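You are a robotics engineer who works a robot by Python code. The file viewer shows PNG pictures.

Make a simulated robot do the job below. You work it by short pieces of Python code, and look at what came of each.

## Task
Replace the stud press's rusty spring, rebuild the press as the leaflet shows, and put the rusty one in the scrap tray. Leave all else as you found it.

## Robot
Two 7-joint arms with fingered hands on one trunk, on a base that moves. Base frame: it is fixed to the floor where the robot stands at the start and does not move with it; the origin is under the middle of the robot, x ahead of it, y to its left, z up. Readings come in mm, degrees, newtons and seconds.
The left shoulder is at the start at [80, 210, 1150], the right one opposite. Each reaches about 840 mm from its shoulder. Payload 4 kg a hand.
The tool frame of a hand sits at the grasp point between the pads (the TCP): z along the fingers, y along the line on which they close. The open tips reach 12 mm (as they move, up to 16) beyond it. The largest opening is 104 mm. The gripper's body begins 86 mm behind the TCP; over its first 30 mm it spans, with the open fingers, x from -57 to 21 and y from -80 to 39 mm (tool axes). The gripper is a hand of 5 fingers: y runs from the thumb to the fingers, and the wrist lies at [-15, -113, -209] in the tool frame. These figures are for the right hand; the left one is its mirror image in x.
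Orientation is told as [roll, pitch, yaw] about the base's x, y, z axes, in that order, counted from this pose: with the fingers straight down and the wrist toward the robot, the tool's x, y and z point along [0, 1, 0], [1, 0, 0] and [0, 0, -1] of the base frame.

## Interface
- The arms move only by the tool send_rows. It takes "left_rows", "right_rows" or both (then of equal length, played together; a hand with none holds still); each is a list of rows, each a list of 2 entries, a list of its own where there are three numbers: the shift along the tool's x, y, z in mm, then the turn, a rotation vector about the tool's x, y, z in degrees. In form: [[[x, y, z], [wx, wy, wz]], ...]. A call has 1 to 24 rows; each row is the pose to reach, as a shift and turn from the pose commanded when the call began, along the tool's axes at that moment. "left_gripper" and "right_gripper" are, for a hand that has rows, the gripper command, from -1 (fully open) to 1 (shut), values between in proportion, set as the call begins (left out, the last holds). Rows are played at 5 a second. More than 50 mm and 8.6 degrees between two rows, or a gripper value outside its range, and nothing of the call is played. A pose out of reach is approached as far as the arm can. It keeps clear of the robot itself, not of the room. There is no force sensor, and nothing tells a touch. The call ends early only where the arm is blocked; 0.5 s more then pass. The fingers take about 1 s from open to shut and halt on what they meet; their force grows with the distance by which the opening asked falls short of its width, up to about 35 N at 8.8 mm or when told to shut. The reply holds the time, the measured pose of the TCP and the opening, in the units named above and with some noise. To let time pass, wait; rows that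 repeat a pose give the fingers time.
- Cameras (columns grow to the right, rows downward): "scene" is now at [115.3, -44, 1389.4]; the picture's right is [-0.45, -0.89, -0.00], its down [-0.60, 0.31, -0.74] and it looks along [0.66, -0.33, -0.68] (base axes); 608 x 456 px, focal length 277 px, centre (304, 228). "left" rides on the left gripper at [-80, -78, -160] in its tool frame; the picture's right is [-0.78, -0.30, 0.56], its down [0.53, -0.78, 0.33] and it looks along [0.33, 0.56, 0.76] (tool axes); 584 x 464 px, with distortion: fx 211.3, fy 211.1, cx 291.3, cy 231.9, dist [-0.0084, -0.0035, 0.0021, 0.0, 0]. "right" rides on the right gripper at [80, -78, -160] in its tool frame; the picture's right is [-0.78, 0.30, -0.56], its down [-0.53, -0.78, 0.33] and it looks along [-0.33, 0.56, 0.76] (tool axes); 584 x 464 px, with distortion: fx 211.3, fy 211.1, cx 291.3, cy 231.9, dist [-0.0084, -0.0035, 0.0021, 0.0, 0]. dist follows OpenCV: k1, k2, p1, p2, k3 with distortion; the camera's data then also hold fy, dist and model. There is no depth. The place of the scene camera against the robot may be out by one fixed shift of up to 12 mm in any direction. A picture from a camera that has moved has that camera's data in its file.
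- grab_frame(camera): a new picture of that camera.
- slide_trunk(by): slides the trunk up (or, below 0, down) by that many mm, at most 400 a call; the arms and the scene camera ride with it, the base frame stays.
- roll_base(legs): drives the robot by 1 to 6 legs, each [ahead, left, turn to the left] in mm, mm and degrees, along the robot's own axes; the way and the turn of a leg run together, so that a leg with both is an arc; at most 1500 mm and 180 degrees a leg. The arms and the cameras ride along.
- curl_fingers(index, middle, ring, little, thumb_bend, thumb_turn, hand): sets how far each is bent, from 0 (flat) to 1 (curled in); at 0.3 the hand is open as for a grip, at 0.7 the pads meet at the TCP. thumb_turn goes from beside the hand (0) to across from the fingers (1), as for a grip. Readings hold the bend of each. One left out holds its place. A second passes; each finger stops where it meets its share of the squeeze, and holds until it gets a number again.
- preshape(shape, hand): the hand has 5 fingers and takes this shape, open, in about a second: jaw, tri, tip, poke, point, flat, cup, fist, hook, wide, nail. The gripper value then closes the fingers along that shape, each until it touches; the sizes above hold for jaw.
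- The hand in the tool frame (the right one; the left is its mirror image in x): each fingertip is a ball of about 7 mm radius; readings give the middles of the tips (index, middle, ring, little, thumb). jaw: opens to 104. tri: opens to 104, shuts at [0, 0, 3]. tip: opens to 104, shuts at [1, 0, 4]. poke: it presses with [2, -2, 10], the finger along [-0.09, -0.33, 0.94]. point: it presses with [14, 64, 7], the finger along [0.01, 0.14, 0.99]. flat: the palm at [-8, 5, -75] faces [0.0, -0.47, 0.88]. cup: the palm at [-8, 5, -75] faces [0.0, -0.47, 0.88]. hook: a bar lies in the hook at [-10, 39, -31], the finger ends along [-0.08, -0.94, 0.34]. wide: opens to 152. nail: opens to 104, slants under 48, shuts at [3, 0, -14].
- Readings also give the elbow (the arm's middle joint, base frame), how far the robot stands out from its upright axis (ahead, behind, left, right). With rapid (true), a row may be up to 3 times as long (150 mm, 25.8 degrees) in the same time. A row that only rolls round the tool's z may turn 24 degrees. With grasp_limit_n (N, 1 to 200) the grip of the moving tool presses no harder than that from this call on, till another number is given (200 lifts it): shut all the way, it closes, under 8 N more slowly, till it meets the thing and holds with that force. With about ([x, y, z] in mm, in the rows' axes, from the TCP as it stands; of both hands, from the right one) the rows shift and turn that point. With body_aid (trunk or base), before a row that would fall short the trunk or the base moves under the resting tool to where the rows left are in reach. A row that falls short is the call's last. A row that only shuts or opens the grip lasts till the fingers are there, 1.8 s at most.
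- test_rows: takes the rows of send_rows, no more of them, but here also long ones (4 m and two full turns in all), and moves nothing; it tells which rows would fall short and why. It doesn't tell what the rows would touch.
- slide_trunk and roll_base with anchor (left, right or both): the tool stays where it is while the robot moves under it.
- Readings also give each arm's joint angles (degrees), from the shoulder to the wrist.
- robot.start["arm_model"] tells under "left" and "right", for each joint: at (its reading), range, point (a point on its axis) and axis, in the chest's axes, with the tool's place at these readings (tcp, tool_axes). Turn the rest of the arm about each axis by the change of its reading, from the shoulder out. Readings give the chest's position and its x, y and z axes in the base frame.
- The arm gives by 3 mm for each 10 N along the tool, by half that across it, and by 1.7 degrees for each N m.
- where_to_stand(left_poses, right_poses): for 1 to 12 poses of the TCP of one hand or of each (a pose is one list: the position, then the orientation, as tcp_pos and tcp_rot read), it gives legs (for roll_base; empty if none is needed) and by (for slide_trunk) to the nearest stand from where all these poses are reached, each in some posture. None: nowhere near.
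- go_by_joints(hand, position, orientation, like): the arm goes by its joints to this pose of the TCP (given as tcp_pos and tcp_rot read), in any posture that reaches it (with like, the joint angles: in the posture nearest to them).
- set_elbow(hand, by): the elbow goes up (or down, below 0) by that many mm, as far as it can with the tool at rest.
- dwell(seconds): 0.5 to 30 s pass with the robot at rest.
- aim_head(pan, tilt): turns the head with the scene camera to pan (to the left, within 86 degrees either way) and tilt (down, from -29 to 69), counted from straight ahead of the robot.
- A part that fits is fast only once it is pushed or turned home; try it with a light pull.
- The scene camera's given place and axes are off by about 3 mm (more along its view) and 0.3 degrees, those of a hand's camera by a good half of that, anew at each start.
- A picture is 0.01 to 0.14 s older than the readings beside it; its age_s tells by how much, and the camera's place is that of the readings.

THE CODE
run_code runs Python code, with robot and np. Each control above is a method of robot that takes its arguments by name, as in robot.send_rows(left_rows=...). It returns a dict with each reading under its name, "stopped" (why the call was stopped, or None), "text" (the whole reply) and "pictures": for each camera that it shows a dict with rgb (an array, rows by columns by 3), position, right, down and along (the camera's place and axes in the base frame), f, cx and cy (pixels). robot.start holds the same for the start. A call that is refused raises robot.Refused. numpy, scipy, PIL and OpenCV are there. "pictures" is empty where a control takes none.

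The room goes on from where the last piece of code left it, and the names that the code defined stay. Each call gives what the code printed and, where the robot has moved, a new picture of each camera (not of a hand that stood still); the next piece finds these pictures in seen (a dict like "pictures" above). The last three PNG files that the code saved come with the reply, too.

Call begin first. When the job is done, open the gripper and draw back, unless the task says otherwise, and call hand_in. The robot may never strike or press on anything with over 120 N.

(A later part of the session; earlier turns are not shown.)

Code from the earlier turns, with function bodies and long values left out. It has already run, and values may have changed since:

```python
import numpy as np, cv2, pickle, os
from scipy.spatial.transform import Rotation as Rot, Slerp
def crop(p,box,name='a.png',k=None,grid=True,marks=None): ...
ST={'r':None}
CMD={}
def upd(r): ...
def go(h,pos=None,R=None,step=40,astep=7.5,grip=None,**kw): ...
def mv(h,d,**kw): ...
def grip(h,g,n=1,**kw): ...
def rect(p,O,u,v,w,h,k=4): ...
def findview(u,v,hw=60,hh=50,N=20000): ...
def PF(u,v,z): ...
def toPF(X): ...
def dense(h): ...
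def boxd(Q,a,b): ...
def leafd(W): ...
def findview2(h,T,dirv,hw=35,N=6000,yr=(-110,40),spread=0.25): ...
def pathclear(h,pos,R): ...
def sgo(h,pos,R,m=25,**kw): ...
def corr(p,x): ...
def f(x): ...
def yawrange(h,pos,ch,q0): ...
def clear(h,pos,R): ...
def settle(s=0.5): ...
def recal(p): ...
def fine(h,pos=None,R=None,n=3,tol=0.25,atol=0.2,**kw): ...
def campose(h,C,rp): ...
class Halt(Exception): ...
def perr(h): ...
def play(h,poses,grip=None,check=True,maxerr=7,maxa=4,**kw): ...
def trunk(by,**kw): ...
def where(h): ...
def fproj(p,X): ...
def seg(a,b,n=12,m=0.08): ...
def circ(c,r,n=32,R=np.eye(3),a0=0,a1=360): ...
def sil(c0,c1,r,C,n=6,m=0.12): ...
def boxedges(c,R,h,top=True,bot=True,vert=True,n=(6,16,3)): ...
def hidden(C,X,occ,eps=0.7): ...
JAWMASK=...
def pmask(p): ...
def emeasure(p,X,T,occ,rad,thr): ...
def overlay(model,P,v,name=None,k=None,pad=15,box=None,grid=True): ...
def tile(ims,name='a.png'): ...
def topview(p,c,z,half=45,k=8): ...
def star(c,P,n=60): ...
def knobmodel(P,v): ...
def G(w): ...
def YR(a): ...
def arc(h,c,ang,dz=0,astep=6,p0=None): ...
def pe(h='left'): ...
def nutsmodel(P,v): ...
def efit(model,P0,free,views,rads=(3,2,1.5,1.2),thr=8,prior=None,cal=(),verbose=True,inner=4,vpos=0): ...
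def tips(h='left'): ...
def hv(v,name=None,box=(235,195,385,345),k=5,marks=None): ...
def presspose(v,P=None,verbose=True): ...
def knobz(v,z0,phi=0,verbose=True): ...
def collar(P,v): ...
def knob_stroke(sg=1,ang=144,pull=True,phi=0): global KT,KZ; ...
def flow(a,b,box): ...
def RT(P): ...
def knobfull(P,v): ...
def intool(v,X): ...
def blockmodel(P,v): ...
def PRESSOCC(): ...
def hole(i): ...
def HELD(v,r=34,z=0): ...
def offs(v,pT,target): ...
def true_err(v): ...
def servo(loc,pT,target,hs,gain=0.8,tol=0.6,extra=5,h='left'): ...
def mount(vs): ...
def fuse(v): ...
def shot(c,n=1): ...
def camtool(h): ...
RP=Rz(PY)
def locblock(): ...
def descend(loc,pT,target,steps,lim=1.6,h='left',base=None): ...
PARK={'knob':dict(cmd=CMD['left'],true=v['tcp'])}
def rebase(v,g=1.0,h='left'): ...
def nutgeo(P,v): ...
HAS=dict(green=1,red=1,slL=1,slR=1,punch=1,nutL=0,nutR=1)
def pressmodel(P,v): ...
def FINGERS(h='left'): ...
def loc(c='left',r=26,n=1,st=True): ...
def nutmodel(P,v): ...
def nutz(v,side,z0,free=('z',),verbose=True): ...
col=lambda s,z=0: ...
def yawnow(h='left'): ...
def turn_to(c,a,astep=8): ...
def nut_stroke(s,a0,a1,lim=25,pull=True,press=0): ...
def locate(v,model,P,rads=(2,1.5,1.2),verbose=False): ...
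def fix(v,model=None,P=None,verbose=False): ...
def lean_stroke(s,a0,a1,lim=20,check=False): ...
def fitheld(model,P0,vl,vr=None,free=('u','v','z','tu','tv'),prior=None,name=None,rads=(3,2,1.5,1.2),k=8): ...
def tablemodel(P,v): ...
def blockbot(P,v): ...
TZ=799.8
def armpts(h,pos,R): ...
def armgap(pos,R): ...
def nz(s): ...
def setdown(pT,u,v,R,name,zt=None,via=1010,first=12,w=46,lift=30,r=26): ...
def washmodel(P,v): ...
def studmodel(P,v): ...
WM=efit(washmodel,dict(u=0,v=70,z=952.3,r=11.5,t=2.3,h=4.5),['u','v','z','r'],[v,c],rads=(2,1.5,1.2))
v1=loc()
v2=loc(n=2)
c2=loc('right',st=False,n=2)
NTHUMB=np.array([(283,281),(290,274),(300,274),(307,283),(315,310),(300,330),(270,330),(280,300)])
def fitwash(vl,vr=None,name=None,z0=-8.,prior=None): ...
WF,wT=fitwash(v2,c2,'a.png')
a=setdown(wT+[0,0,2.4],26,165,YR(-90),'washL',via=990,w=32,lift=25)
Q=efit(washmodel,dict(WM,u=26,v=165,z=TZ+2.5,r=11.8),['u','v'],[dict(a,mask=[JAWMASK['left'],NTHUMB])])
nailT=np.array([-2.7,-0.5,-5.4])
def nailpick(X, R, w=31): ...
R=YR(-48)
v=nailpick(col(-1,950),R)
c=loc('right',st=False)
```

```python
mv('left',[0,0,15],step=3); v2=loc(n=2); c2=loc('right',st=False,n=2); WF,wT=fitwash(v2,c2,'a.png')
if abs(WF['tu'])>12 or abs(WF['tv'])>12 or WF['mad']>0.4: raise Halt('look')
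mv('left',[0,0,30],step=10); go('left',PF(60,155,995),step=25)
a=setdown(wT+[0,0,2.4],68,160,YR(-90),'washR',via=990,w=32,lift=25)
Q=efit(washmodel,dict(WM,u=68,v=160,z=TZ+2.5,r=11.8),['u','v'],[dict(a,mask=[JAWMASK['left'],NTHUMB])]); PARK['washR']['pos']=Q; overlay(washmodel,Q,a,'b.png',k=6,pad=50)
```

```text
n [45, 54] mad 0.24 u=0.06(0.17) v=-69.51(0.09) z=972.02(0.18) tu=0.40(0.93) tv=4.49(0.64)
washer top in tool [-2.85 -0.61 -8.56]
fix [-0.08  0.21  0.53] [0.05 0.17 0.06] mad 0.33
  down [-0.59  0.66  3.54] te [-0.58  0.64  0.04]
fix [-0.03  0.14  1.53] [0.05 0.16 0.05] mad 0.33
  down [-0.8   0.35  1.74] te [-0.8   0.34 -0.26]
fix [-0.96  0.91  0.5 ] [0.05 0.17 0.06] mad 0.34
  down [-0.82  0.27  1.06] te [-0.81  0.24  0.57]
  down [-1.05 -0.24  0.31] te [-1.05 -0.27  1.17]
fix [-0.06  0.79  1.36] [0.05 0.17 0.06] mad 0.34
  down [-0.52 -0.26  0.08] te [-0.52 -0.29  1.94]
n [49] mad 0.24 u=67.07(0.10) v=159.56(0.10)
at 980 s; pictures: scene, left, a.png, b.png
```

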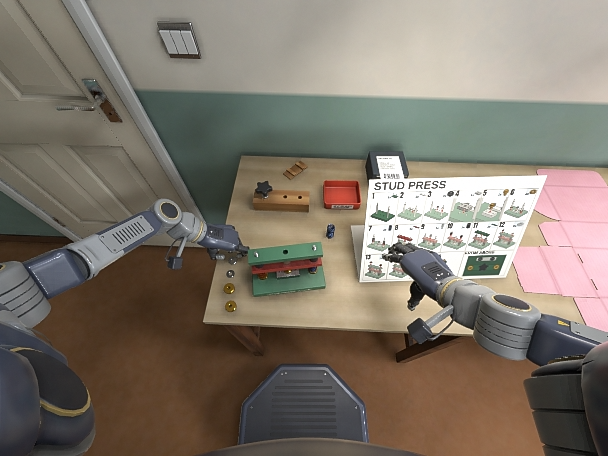

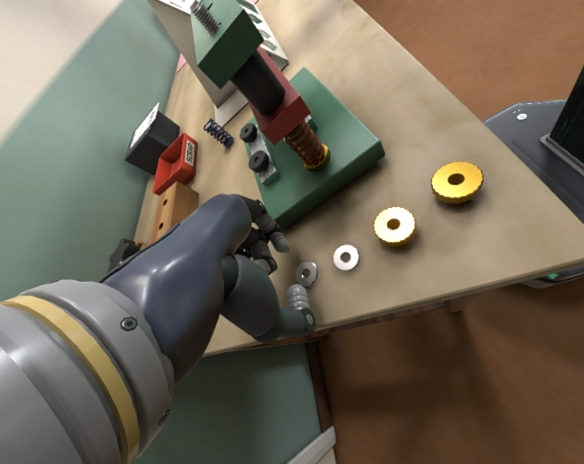

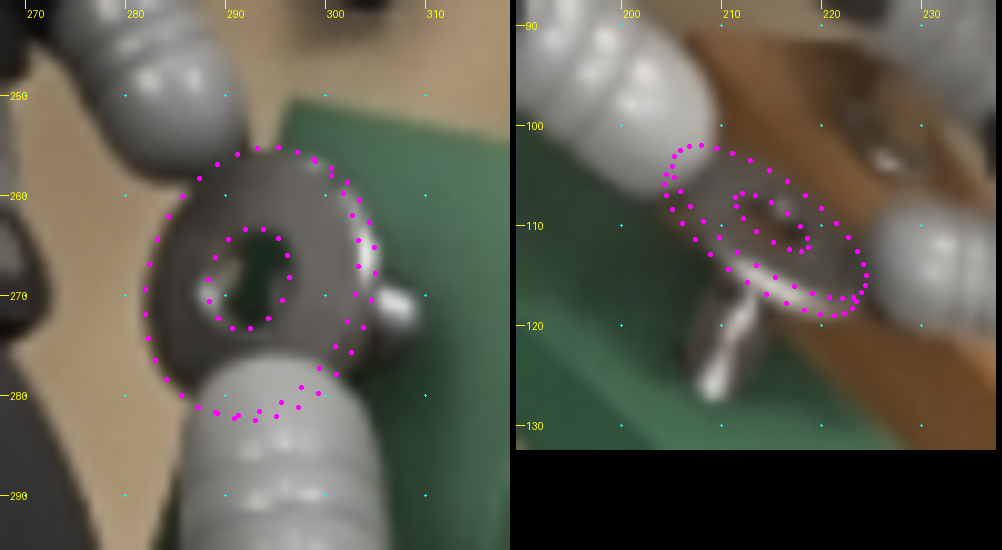

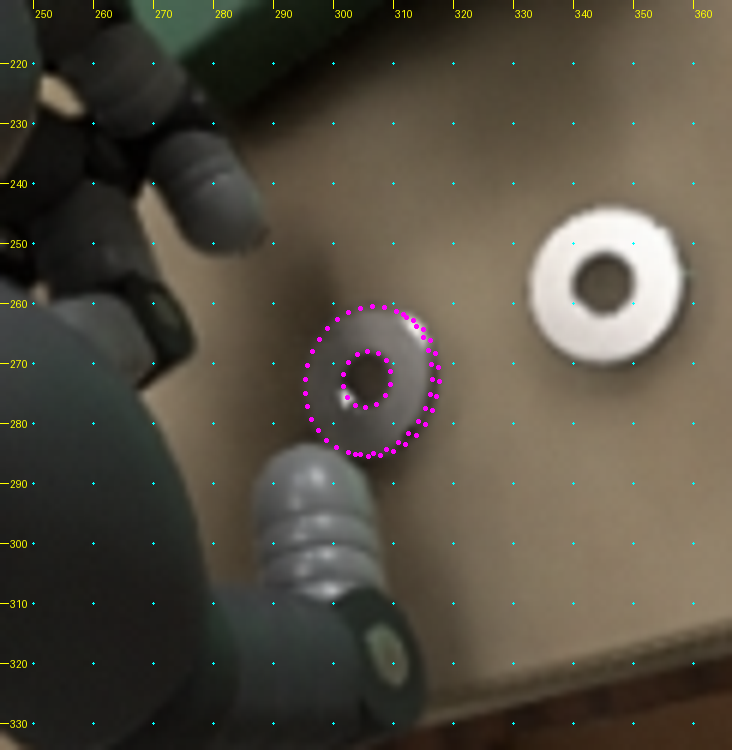

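```python
go('left',PF(68,160,1000)); r=upd(robot.preshape(shape='tri',hand='left'))
R=YR(0); go('left',PF(0,0,1000),R,grip=G(56)); v=loc(); rebase(v); go('left',PF(0,0,960),step=15); v=loc(); rebase(v,.7); go('left',PF(0.4,0,947),step=7); v=loc(); print(true_err(v)); where('left')
GB0=v
grip('left',1,n=2,grasp_limit_n=30); v=loc(); print(true_err(v)); where('left'); print(tips()[[0,1,4]]); c0=loc('right',st=False)
HAS['green']=0
mv('left',[0,0,5],step=1.5); v=loc(); print(true_err(v),perr('left')[1]); c=loc('right',st=False)
tile([crop(x,(70,0,240,170),None,k=4) for x in(c0,c)])
```

```text
[ 0.19 -0.08  0.48]
left PF [  1.49  -0.75 948.  ] rpy [ -0.4   0.  -13.3] w 55.7 err [ 1.09 -0.75  1.  ] [-0.4   0.   -0.21] J [  29.   56. -108.  107.   15.  -87.   94.] elb [ -84.  318. 1167.] chz 1332.4
[ 0.27 -0.44  0.31]
left PF [  1.46  -1.07 947.9 ] rpy [ -0.4   0.  -13.4] w 26.4 err [ 1.06 -1.07  0.9 ] [-0.4   0.   -0.31] J [  29.   56. -108.  107.   15.  -87.   94.] elb [ -84.  318. 1167.] chz 1332.4
[[ -8.3  21.8   4.3]
 [  8.8  21.4   4.2]
 [ -0.3 -23.2   2.8]]
[ 0.01 -0.23 -1.09] [-0.39  0.09 -0.21]
at 993 s; pictures: scene, left, a.png
```

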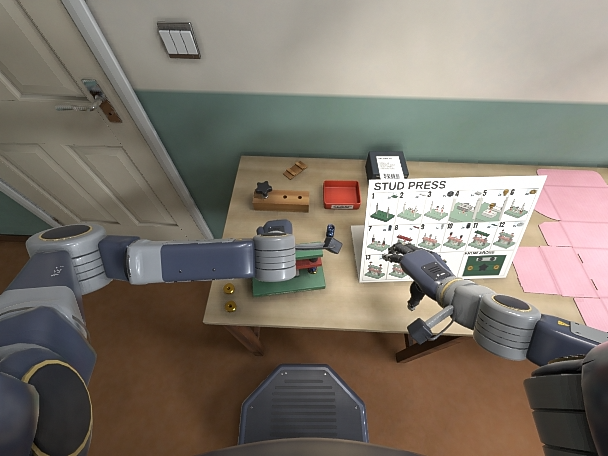

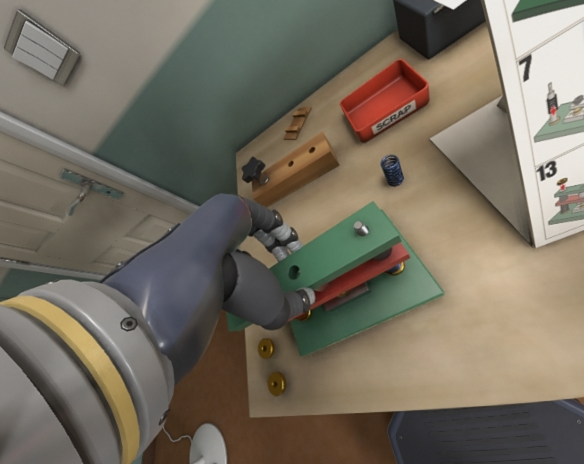

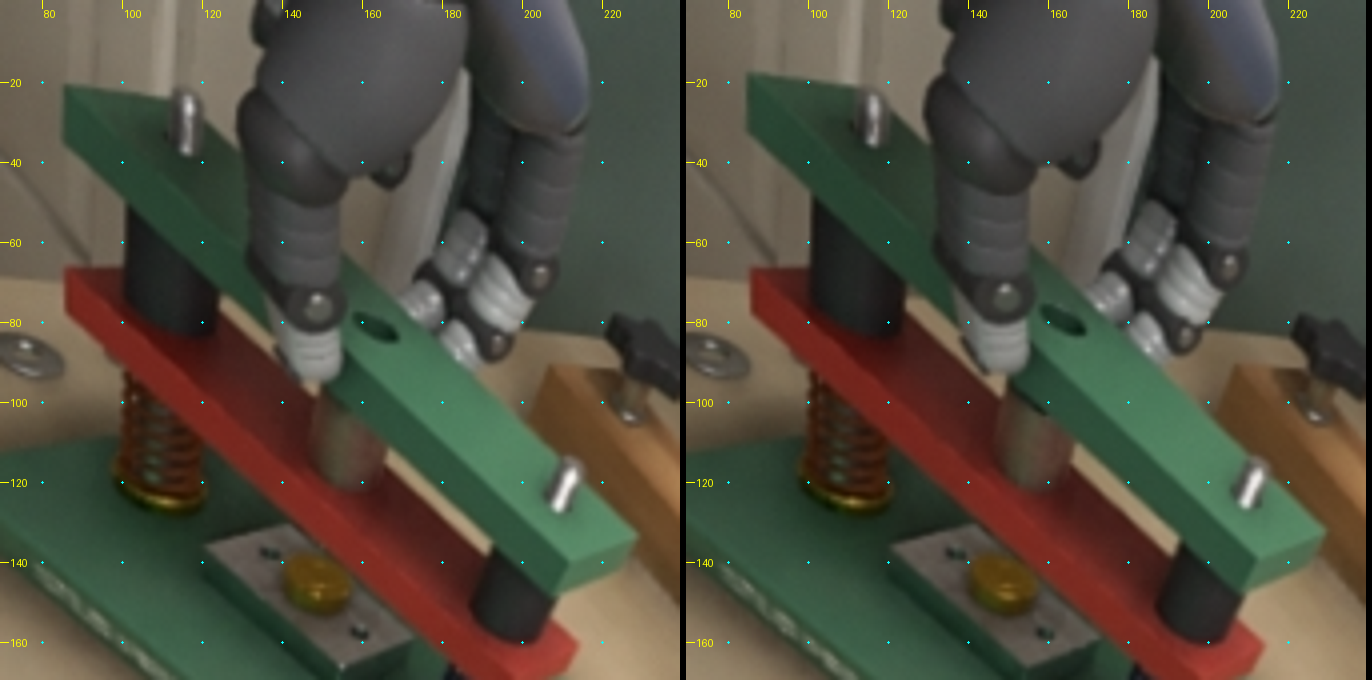

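```python
def RB(P): return RP@Rot.from_euler('xyz',[P['tu'],P['tv'],P['a']],degrees=True).as_matrix()
def barmodel(P,v):
    R=RB(P); c=PF(P['u'],P['v'],P['z']); h=(17.87,89.77,7.9)
    E=[boxedges(c,R,h,n=(8,24,3))]+[circ(c+R@[0,s*70,7.9],P['hr'],12,R) for s in(1,-1)]+[circ(c+R@[0,0,7.9],P['cr'],12,R)]
    return E,[('box',c,R,h)]+v.get('occ',[])+v.get('occ2',[])
def barocc(P): return ('box',PF(P['u'],P['v'],P['z']),RB(P),(18,90,8))
TRIM=[JAWMASK['left'],[(283,290),(298,283),(316,288),(320,330),(270,335)],[(262,225),(300,228),(306,252),(285,258),(268,258)]]
def locbar(B,dz=0,name=None,right=True,free=('u','v','z','tu','tv','a'),rads=(3,2,1.5,1.2)):
    B=dict(B); B['z']+=dz; settle(); a=shot('left'); a['has']=dict(HAS); a['mask']=TRIM; a['occ']=[barocc(B)]; a=fix(a); a['occ']=[]; vs=[a]
    if right:
        c=shot('right'); c['has']=dict(HAS); c['occ']=FINGERS()+[barocc(B)]; c=fix(c); c['occ']=FINGERS(); vs.append(c)
    Q=efit(barmodel,B,free,vs,rads=rads,verbose=False,prior=dict(tu=3,tv=3,a=3,z=3))
    print('bar u%.2f v%.2f z%.2f tu%.2f tv%.2f a%.2f mad%.2f'%tuple(Q[k] for k in'u v z tu tv a mad'.split()),'te',true_err(a),'in tool',intool(a,PF(Q['u'],Q['v'],Q['z'])),'w',ST['r']['left_grip_width'])
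    if name: tile([overlay(barmodel,Q,x,k=4) for x in vs],name)
    return Q,a
B=dict(u=0,v=0,z=942.1,tu=0,tv=0,a=0,hr=4.5,cr=6)
B,v=locbar(B,3.5)
for i in range(6):
    mv('left',[0,0,5],step=1.5); B,v=locbar(B,5,name='a.png')
    if true_err(v)[2]<-3.2 or abs(B['tu'])>2: break
```

```text
bar u-0.16 v0.37 z944.53 tu0.74 tv-0.66 a0.36 mad0.14 te [ 0.04 -0.29 -1.18] in tool [ 0.69 -0.59  6.29] w 25.8
bar u-0.57 v-0.17 z952.28 tu0.44 tv-0.51 a0.30 mad0.18 te [ 0.05 -0.18  0.68] in tool [ 0.04 -1.02  5.4 ] w 25.6
bar u-0.67 v-0.02 z957.81 tu0.52 tv-0.54 a0.22 mad0.17 te [-0.08 -0.28  1.34] in tool [ 0.29 -0.98  5.54] w 25.6
bar u-0.48 v0.24 z962.74 tu0.62 tv-0.57 a0.21 mad0.13 te [-0.35 -0.52  2.33] in tool [ 0.8  -0.52  6.59] w 25.3
bar u-0.41 v-0.37 z966.29 tu-0.06 tv0.06 a-0.52 mad0.19 te [ 0.13 -0.51 -0.31] in tool [ 0.17 -0.93  5.4 ] w 24.9
bar u-0.71 v-0.35 z971.64 tu-0.58 tv-0.07 a-0.64 mad0.16 te [ 0.14 -0.28  0.33] in tool [-0.05 -1.24  5.69] w 24.9
bar u-0.95 v0.10 z976.34 tu-0.59 tv-0.08 a-0.59 mad0.15 te [-0.18  0.08  0.17] in tool [ 0.03 -1.15  5.83] w 24.9
at 1003 s; pictures: scene, left, a.png
```

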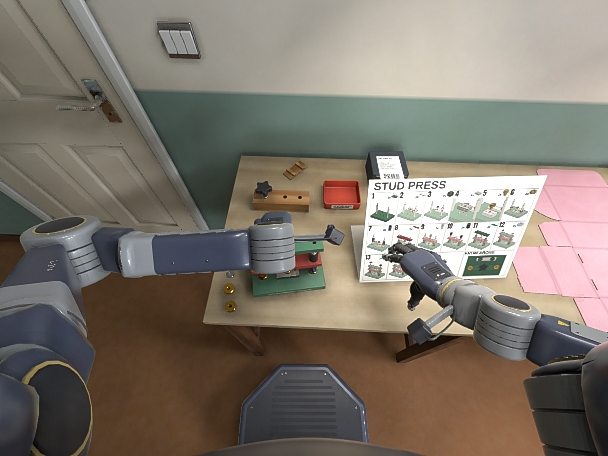

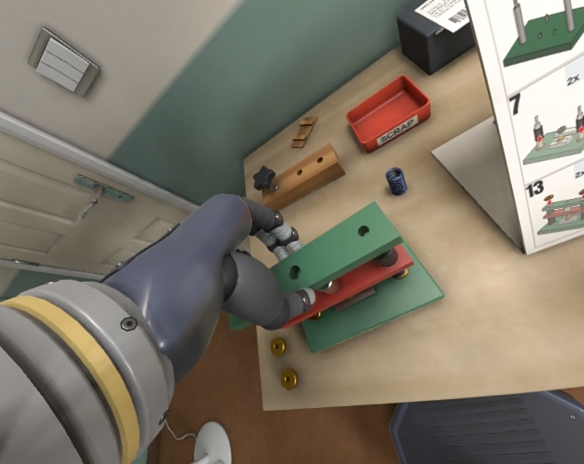

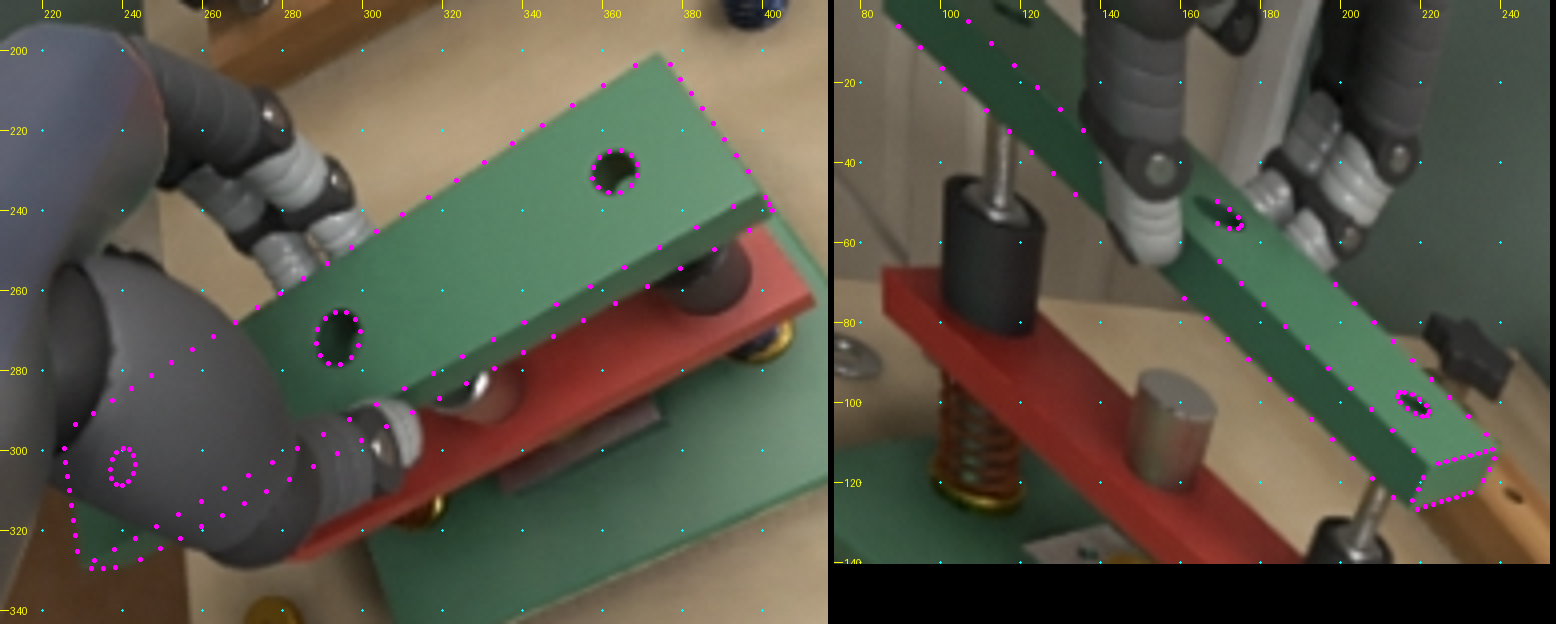

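```python
barT=intool(v,PF(B['u'],B['v'],B['z']-7.9)); print(barT)
mv('left',[0,0,20],step=10)
_loc=loc
def loc(c='left',r=26,n=1,st=True,occ=()):
    if st: settle()
    a=shot(c,n); a['has']=dict(HAS)
    if c=='left': a['mask']=[JAWMASK['left'],HELD(a,r,5),[(285,285),(322,285),(325,335),(270,340)],[(250,200),(300,215),(305,260),(260,260)]]; a['occ']=list(occ)
    else: a['occ']=FINGERS()+list(occ)
    return fix(a)
a=setdown(barT,160,10,YR(0),'green',via=1000,w=52,lift=40)
Q=efit(barmodel,dict(B,u=160,v=10,z=TZ+7.9,tu=0,tv=0,a=0),['u','v','a','z'],[dict(a,mask=TRIM)]); PARK['green']['pos']=Q; overlay(barmodel,Q,a,'b.png',k=4,pad=30)
```

```text
[ 0.06 -1.13 13.73]
  down [-0.44 -0.34  3.34] te [-0.44 -0.3  -0.16]
  down [-1.3  -0.61  1.57] te [-1.3  -0.58 -0.43]
  down [-0.29 -0.46  0.83] te [-0.3  -0.45  0.33]
  down [-0.08  0.28  0.1 ] te [-0.07  0.3   0.73]
n [79] mad 0.10 u=160.16(0.17) v=10.34(0.09) a=-2.59(0.10) z=806.76(0.43)
at 1017 s; pictures: scene, left, b.png
```

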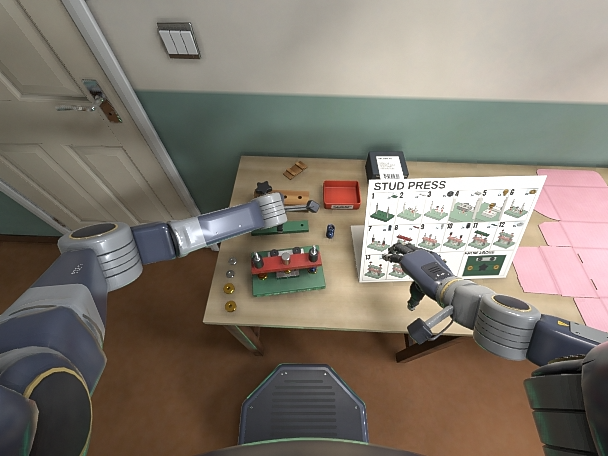

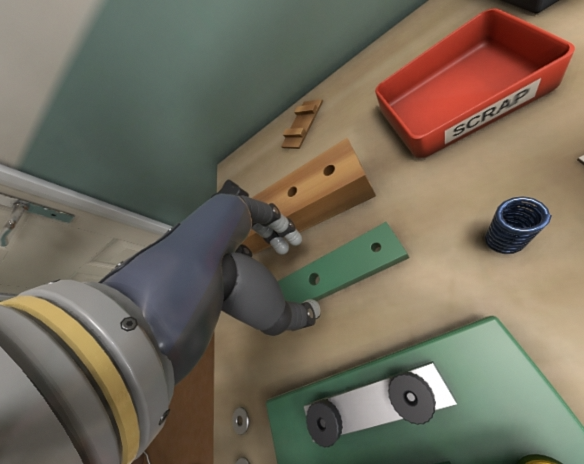

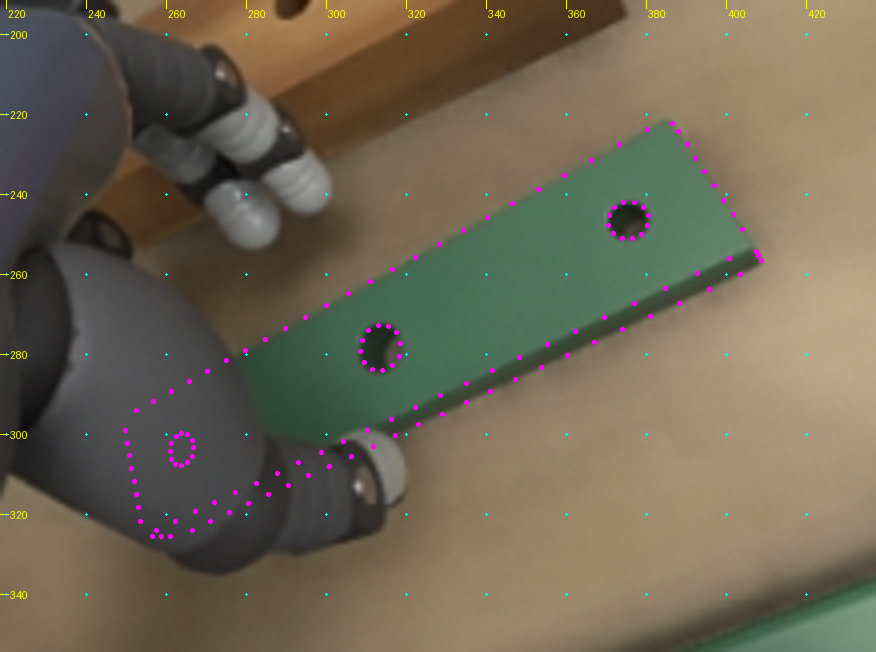

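```python
go('left',PF(160,10,1010)); R=YR(-60); go('left',col(1,1000),R,grip=G(44)); v=loc(n=2); rebase(v); c=loc('right',st=False,n=2); where('left')
def cylmodel(P,v):
    R=RT(P); c=PF(P['u'],P['v'],P['z']); ax=R[:,2]; E=[circ(c,P['r'],32,R),circ(c-P['t']*ax,P['r'],32,R),sil(c-P['t']*ax,c,P['r'],v['position'],10)]
    if P.get('h',0)>0: E.append(circ(c,P['h'],20,R))
    return E,[('cyl',c,-P['t'],0,P['r'],R)]+v.get('occ2',[])+v.get('occ',[])
v['mask']=TRIM; v['occ2']=c['occ2']=[('cyl',col(s),900,964,4) for s in(1,-1)]
SL=efit(cylmodel,dict(u=0,v=70,z=934.2,r=12,t=35.8,h=7.5),['u','v','z','r','h'],[v,c],rads=(2,1.5,1.2))
PU=efit(cylmodel,dict(u=0,v=0,z=929,r=11,t=30.6),['u','v','z','r','t'],[v,c],rads=(3,2,1.5,1.2))
tile([crop(v,(290,170,400,320),None,k=6),crop(c,(80,10,230,170),None,k=6)],'a.png')
```

```text
left PF [  -2.42   72.16 1000.9 ] rpy [ -0.1  -0.1 -73.1] w 44.2 err [-1.19  1.33 -0.06] [-0.14  0.04 -0.01] J [  60.   79. -113.  113.   65.  -37.    9.] elb [-148.  449. 1287.] chz 1334.6
n [79, 77] mad 0.18 u=-0.21(0.08) v=69.87(0.06) z=934.02(0.12) r=12.09(0.05) h=7.13(0.09)
n [65, 68] mad 0.16 u=0.04(0.09) v=-0.14(0.08) z=927.42(0.15) r=10.71(0.06) t=29.34(0.24)
at 1021 s; pictures: scene, left, a.png
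```

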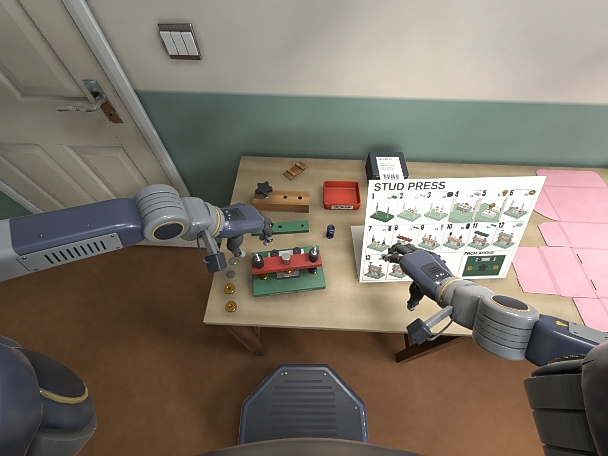

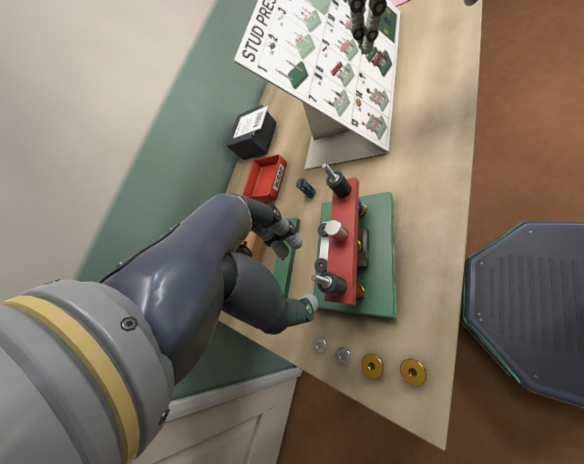

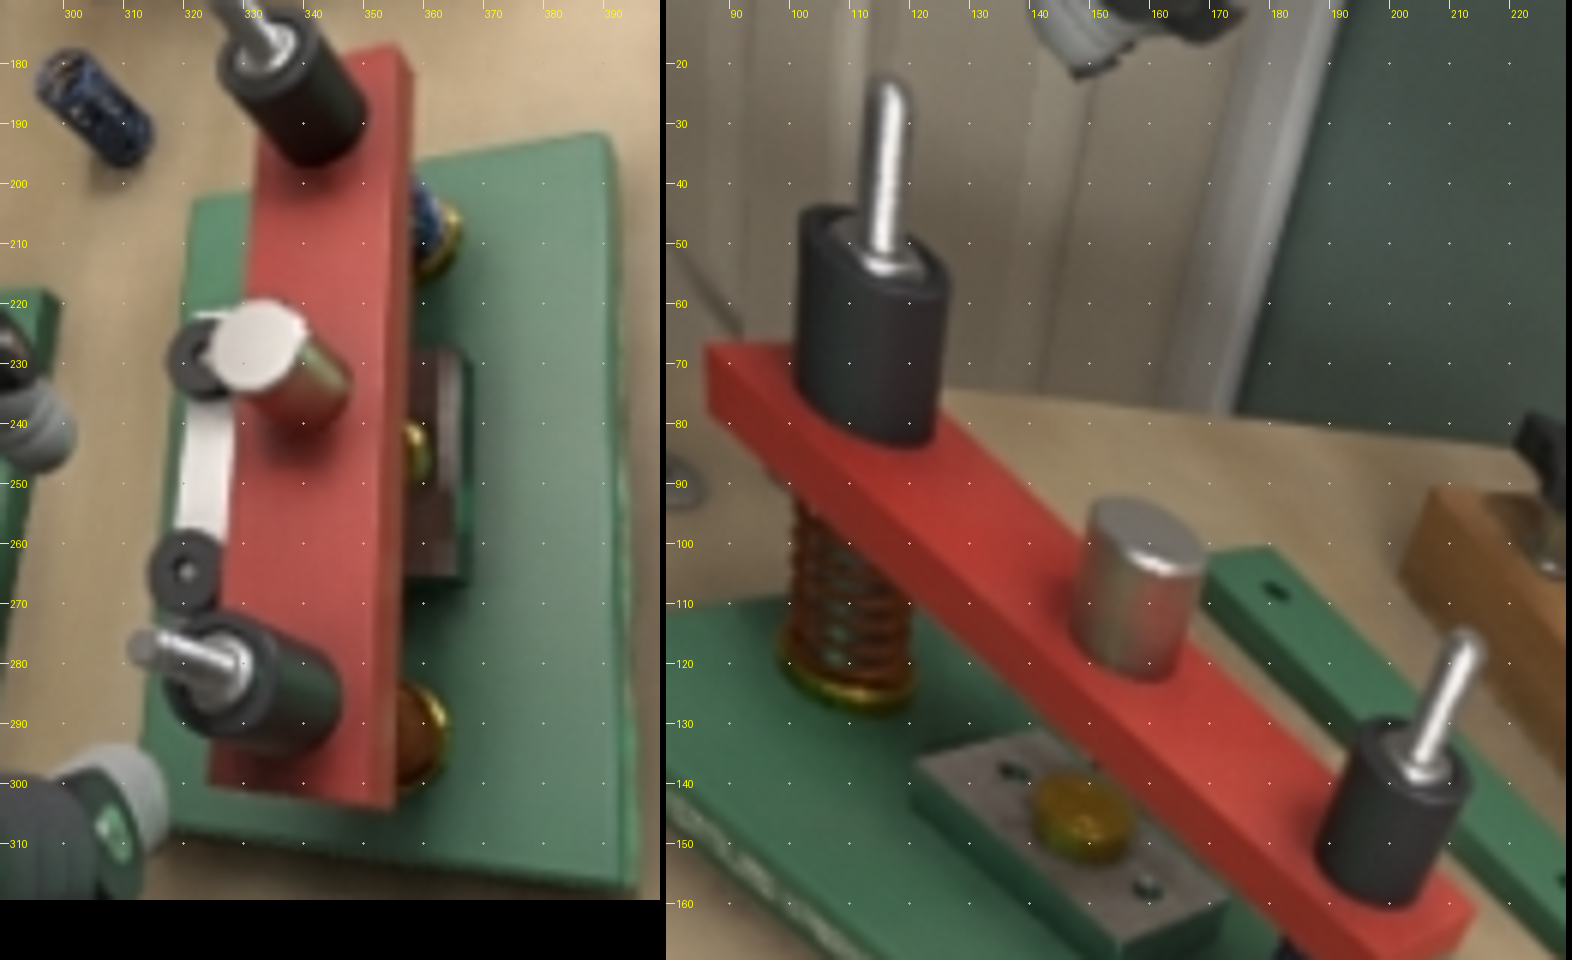

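```python
def loccyl(S,dz=0,name=None,right=True,occ2=(),free=('u','v','z','tu','tv'),rads=(3,2,1.5,1.2),model=None,locf=None,k=7):
    model=model or cylmodel
    S=dict(S); S['z']+=dz; o=[('cyl',PF(S['u'],S['v'],S['z']),-S['t'],0,S['r']+2,RT(S))]; a=(locf or loc)(occ=o); vs=[dict(a,mask=TRIM,occ=[],occ2=list(occ2))]
    if right: c=loc('right',st=False,occ=o); vs.append(dict(c,occ=FINGERS(),occ2=list(occ2)))
    Q=efit(model,S,free,vs,rads=rads,verbose=False,prior=dict(tu=3,tv=3,z=2))
    c0=PF(Q['u'],Q['v'],Q['z']); Q['bot']=c0-RT(Q)[:,2]*Q['t']; Q['botT']=intool(a,Q['bot']); Q['axT']=a['tcp'][1].T@RT(Q)[:,2]
    print('cyl top %.2f %.2f %.2f tu%.2f tv%.2f mad%.2f'%tuple(Q[k] for k in'u v z tu tv mad'.split()),'bottom',toPF(Q['bot']),'botT',Q['botT'],'te',true_err(a),'w',ST['r']['left_grip_width'])
    if name: tile([overlay(model,Q,x,k=k) for x in vs],name)
    return Q,a
STUDS=[('cyl',col(s),900,964,4) for s in(1,-1)]
def take_sleeve(s,R):
    go('left',col(s,985),R,grip=G(42)); v=loc(); rebase(v,.7); go('left',col(s,940),step=15); v=loc(); rebase(v,.7); go('left',col(s,924.5),step=8)
    grip('left',1,n=2,grasp_limit_n=12); settle(); print(ST['r']['left_grip_width'],tips()[[0,1,4]].ravel()); HAS['slL' if s>0 else 'slR']=0
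    S=dict(u=0,v=70*s,z=934,r=12.05,t=35.7,h=7.3,tu=0,tv=0)
    for dz in(5,15,20,20,12):
        mv('left',[0,0,dz],step=2.5); S,v=loccyl(S,dz,occ2=STUDS,name='a.png')
        if true_err(v)[2]<-2.8: raise Halt('stuck')
    return S,v
S,v=take_sleeve(1,YR(-60))
```

```text
15.5 [ -8.7  14.6   5.3   9.2  13.9   4.   -0.1 -18.4   3.3]
cyl top -0.91 70.06 938.58 tu0.38 tv-0.94 mad0.14 bottom [ -0.33  70.3  902.89] botT [-0.51 -1.12 25.62] te [ 0.68 -0.34 -0.99] w 15.4
cyl top -2.37 70.85 954.40 tu-1.37 tv-3.28 mad0.17 bottom [ -0.33  70.   918.77] botT [-0.99 -1.   24.62] te [ 1.02 -0.29 -1.11] w 15.4
cyl top -2.46 71.88 974.83 tu-0.36 tv-3.80 mad0.24 bottom [ -0.09  71.65 939.21] botT [-0.42 -1.51 24.81] te [ 1.03  0.6  -0.48] w 15.5
cyl top -2.71 72.03 994.90 tu-0.80 tv-4.50 mad0.15 bottom [  0.09  71.53 959.31] botT [-0.15 -1.15 25.09] te [ 0.79  0.68 -0.09] w 15.5
cyl top -2.89 72.25 1005.96 tu-0.47 tv-4.76 mad0.14 bottom [  0.07  71.95 970.38] botT [-0.09 -1.31 24.63] te [ 0.79  0.94 -1.48] w 16.3
at 1038 s; pictures: scene, left, a.png
```

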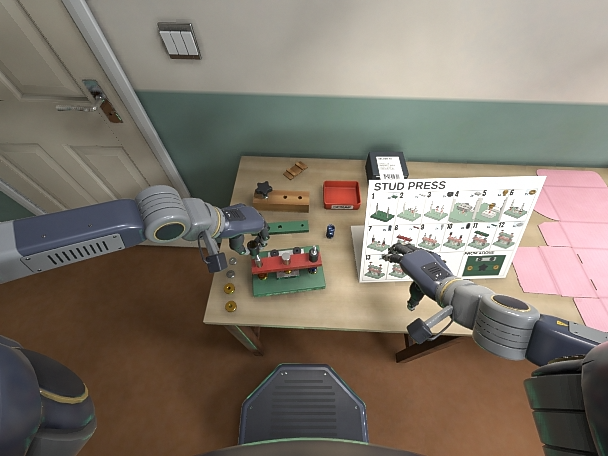

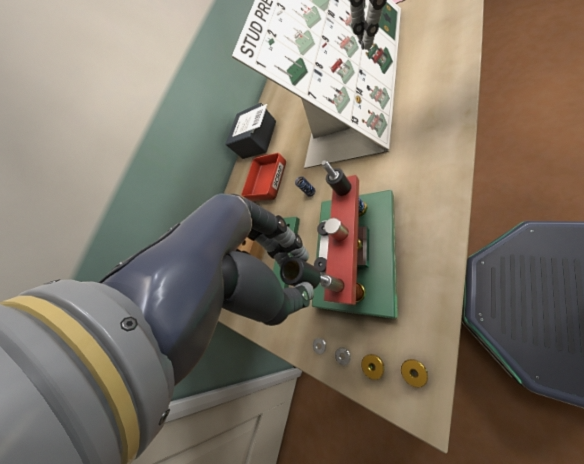

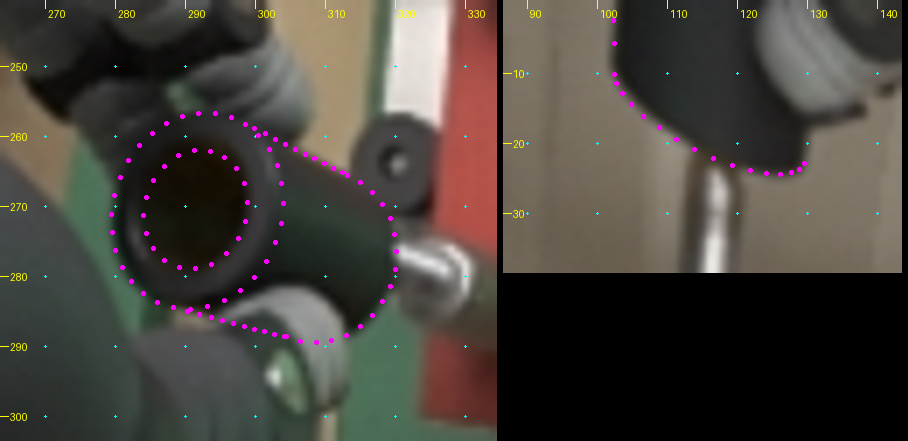

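```python
def level(R,axT):
    a=R@axT; a/=np.linalg.norm(a); w=np.cross(a,[0,0,1.]); return Rot.from_rotvec(w/max(np.linalg.norm(w),1e-9)*np.arcsin(np.linalg.norm(w))).as_matrix()@R
def park_cyl(S,u,v,name,yaw=-90,w=40,via=1020,model=None):
    mv('left',[0,0,via-CMD['left'][0][2]],step=15); R=level(YR(yaw),S['axT']); p=PF(u,v,TZ)-R@S['botT']
    go('left',[p[0],p[1],via],R,step=30); go('left',p+[0,0,20],step=30)
    a=loc(); t=toPF(a['tcp'][0]+a['tcp'][1]@(S['botT']+S['axT']*S['t']))
    S2,a=loccyl(dict(S,u=t[0],v=t[1],z=t[2],tu=0,tv=0),right=False,free=('u','v','tu','tv'),model=model)
    R=level(YR(yaw),S2['axT'])
    a=setdown(S2['botT'],u,v,R,name,via=p[2]+20,w=w,lift=50)
    Q=efit(model or cylmodel,dict(S,u=u,v=v,z=TZ+S['t'],tu=0,tv=0),['u','v'],[dict(a,mask=TRIM)]); PARK[name]['pos']=Q; overlay(model or cylmodel,Q,a,'b.png',k=6,pad=40)
park_cyl(S,116,156,'slL')
```

```text
cyl top 116.52 155.79 855.45 tu1.63 tv-0.51 mad0.09 bottom [116.84 156.81 819.77] botT [-0.17 -1.72 24.69] te [0.83 0.35 0.01] w 16.6
  down [0.76 0.42 3.92] te [0.65 0.34 0.42]
  down [0.65 0.28 2.27] te [0.56 0.2  0.27]
  down [0.91 1.35 1.53] te [0.81 1.28 1.03]
  down [1.13 1.29 0.97] te [1.   1.25 1.98]
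  down [0.99 0.99 0.4 ] te [0.87 0.95 2.68]
  down [1.08 0.55 0.07] te [0.97 0.57 3.35]
n [60] mad 0.19 u=117.92(0.09) v=156.66(0.10)
at 1057 s; pictures: scene, left, b.png
```

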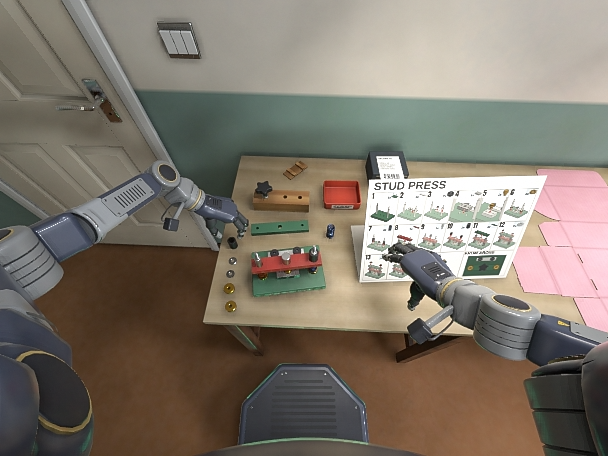

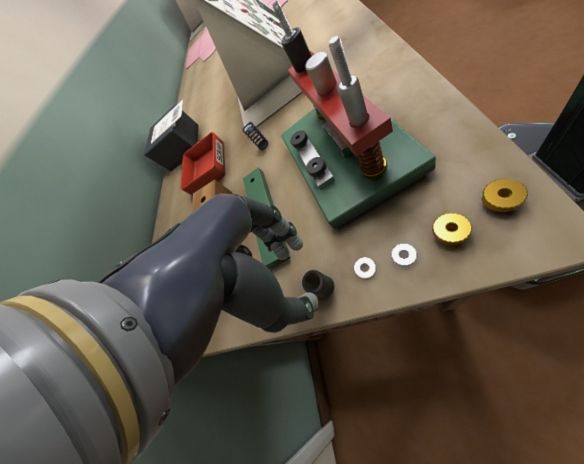

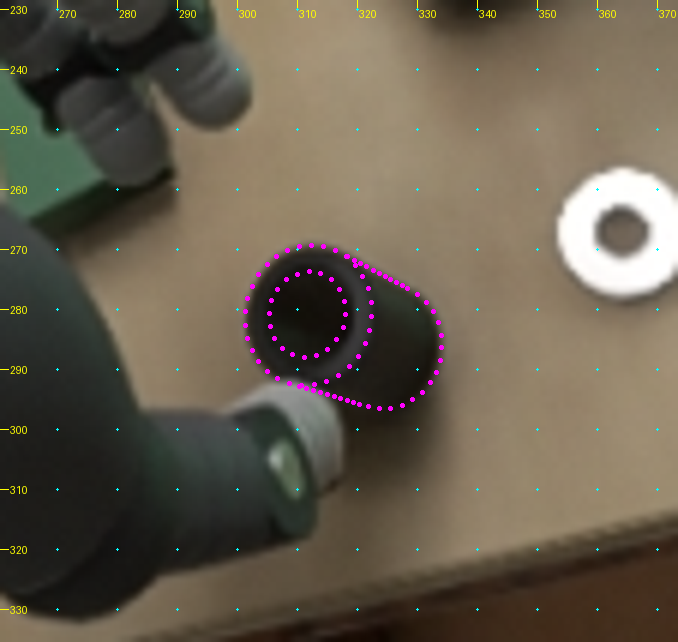

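```python
go('left',PF(116,156,1020)); go('left',col(-1,1020),YR(-60))
S,v=take_sleeve(-1,YR(-60))
park_cyl(S,166,152,'slR',yaw=-75)
```

```text
17.7 [ -8.7  14.6   2.7   9.5  16.1   3.   -0.8 -16.5   2.9]
cyl top -0.63 -69.97 939.15 tu-0.53 tv-2.04 mad0.24 bottom [  0.64 -70.3  903.47] botT [-0.17  0.82 25.94] te [ 0.34  0.43 -0.09] w 17.5
cyl top -2.06 -69.82 954.44 tu-0.95 tv-3.64 mad0.14 bottom [  0.2  -70.41 918.82] botT [ 0.12  0.74 25.53] te [-0.28  0.08 -0.15] w 17.5
cyl top -2.37 -70.96 975.55 tu-1.94 tv-3.50 mad0.22 bottom [ -0.19 -72.17 939.93] botT [-0.57  1.11 24.65] te [-0.27 -0.99  0.09] w 17.5
cyl top -1.84 -70.08 995.84 tu-2.01 tv-3.20 mad0.19 bottom [  0.15 -71.33 960.21] botT [-0.51  1.11 25.02] te [ 0.01 -0.18  0.74] w 17.5
cyl top -1.69 -70.55 1007.33 tu-2.13 tv-3.68 mad0.22 bottom [  0.6  -71.87 971.73] botT [-0.68  1.01 24.45] te [ 0.66 -0.73 -0.31] w 17.5
cyl top 168.00 152.14 858.58 tu0.52 tv-0.98 mad0.17 bottom [168.61 152.47 822.88] botT [ 0.04  0.6  24.53] te [ 1.92 -0.17  3.17] w 17.1
fix [-0.66  1.28  1.34] [0.1  0.15 0.15] mad 0.36
  down [1.28 0.18 3.61] te [1.1  0.11 0.12]
  down [1.31 0.24 2.07] te [1.13 0.19 0.08]
  down [ 1.65 -1.93  1.12] te [ 1.44 -1.91  0.63]
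fix [0.54 1.14 1.63] [0.1  0.16 0.14] mad 0.36
  down [ 1.62 -0.21  1.49] te [ 1.4  -0.2   2.41]
  down [ 1.69 -0.21  0.98] te [ 1.47 -0.2   3.41]
n [67] mad 0.20 u=168.06(0.09) v=150.31(0.09)
at 1097 s; pictures: scene, left, a.png, b.png
```

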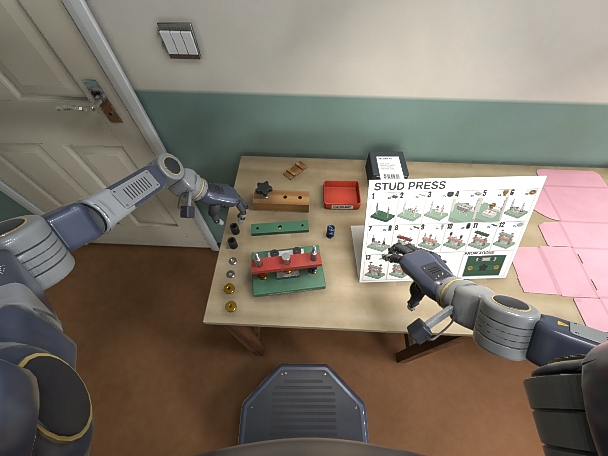

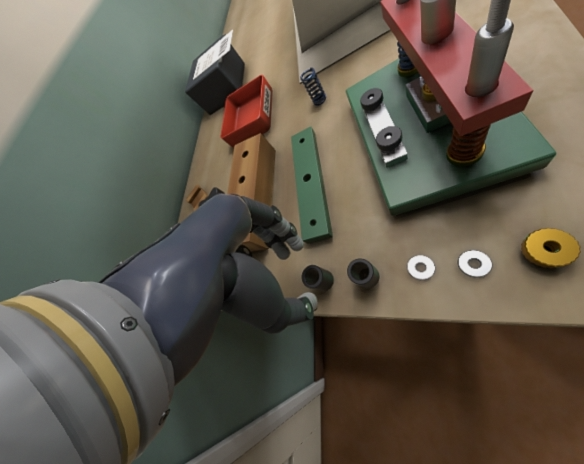

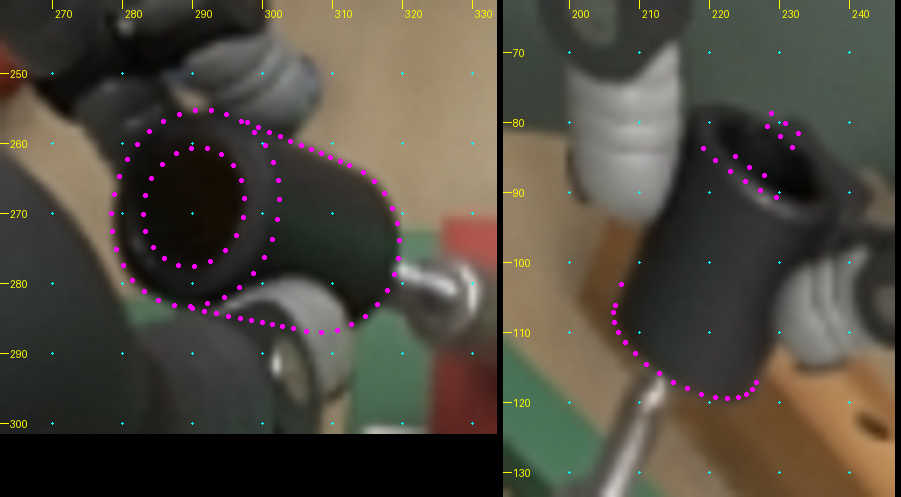

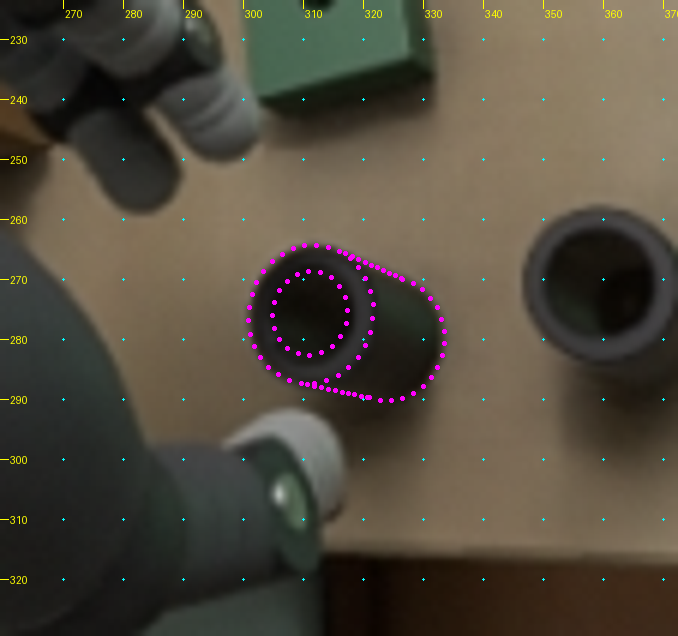

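```python
STUDS=[('cyl',col(s),830,964,4) for s in(1,-1)]+[('cyl',col(s),830,934,7) for s in(1,-1)]
R=YR(-50); go('left',PF(166,152,1020)); go('left',PF(0,0,1010),R,grip=G(40)); v=loc(); rebase(v,.8); go('left',PF(0,0,945),step=15); v=loc(); rebase(v,.7); go('left',PF(0,0,921),step=8)
grip('left',1,n=2,grasp_limit_n=12); settle(); print(ST['r']['left_grip_width'],tips()[[0,1,4]].ravel()); HAS['punch']=0
S=dict(u=0,v=0,z=927.6,r=10.9,t=29.4,h=0,tu=0,tv=0); c0=loc('right')
mv('left',[0,0,4],step=1.5); S,v=loccyl(S,3,name='a.png'); c=loc('right',st=False); print(flow(c0,c,(180,140,215,178)),flow(c0,c,(84,62,110,90)))
tile([crop(x,(70,10,240,190),None,k=4) for x in(c0,c)],'b.png')
```

```text
14.9 [ -8.3  13.1   3.8   8.5  11.5   4.1   0.3 -16.3   2.6]
cyl top -0.42 0.49 932.04 tu-1.00 tv-1.24 mad0.15 bottom [  0.22  -0.03 902.66] botT [-1.15 -0.87 22.34] te [ 1.56  0.09 -0.  ] w 14.2
[0. 0.] [0. 0.]
at 1108 s; pictures: scene, left, a.png, b.png
```

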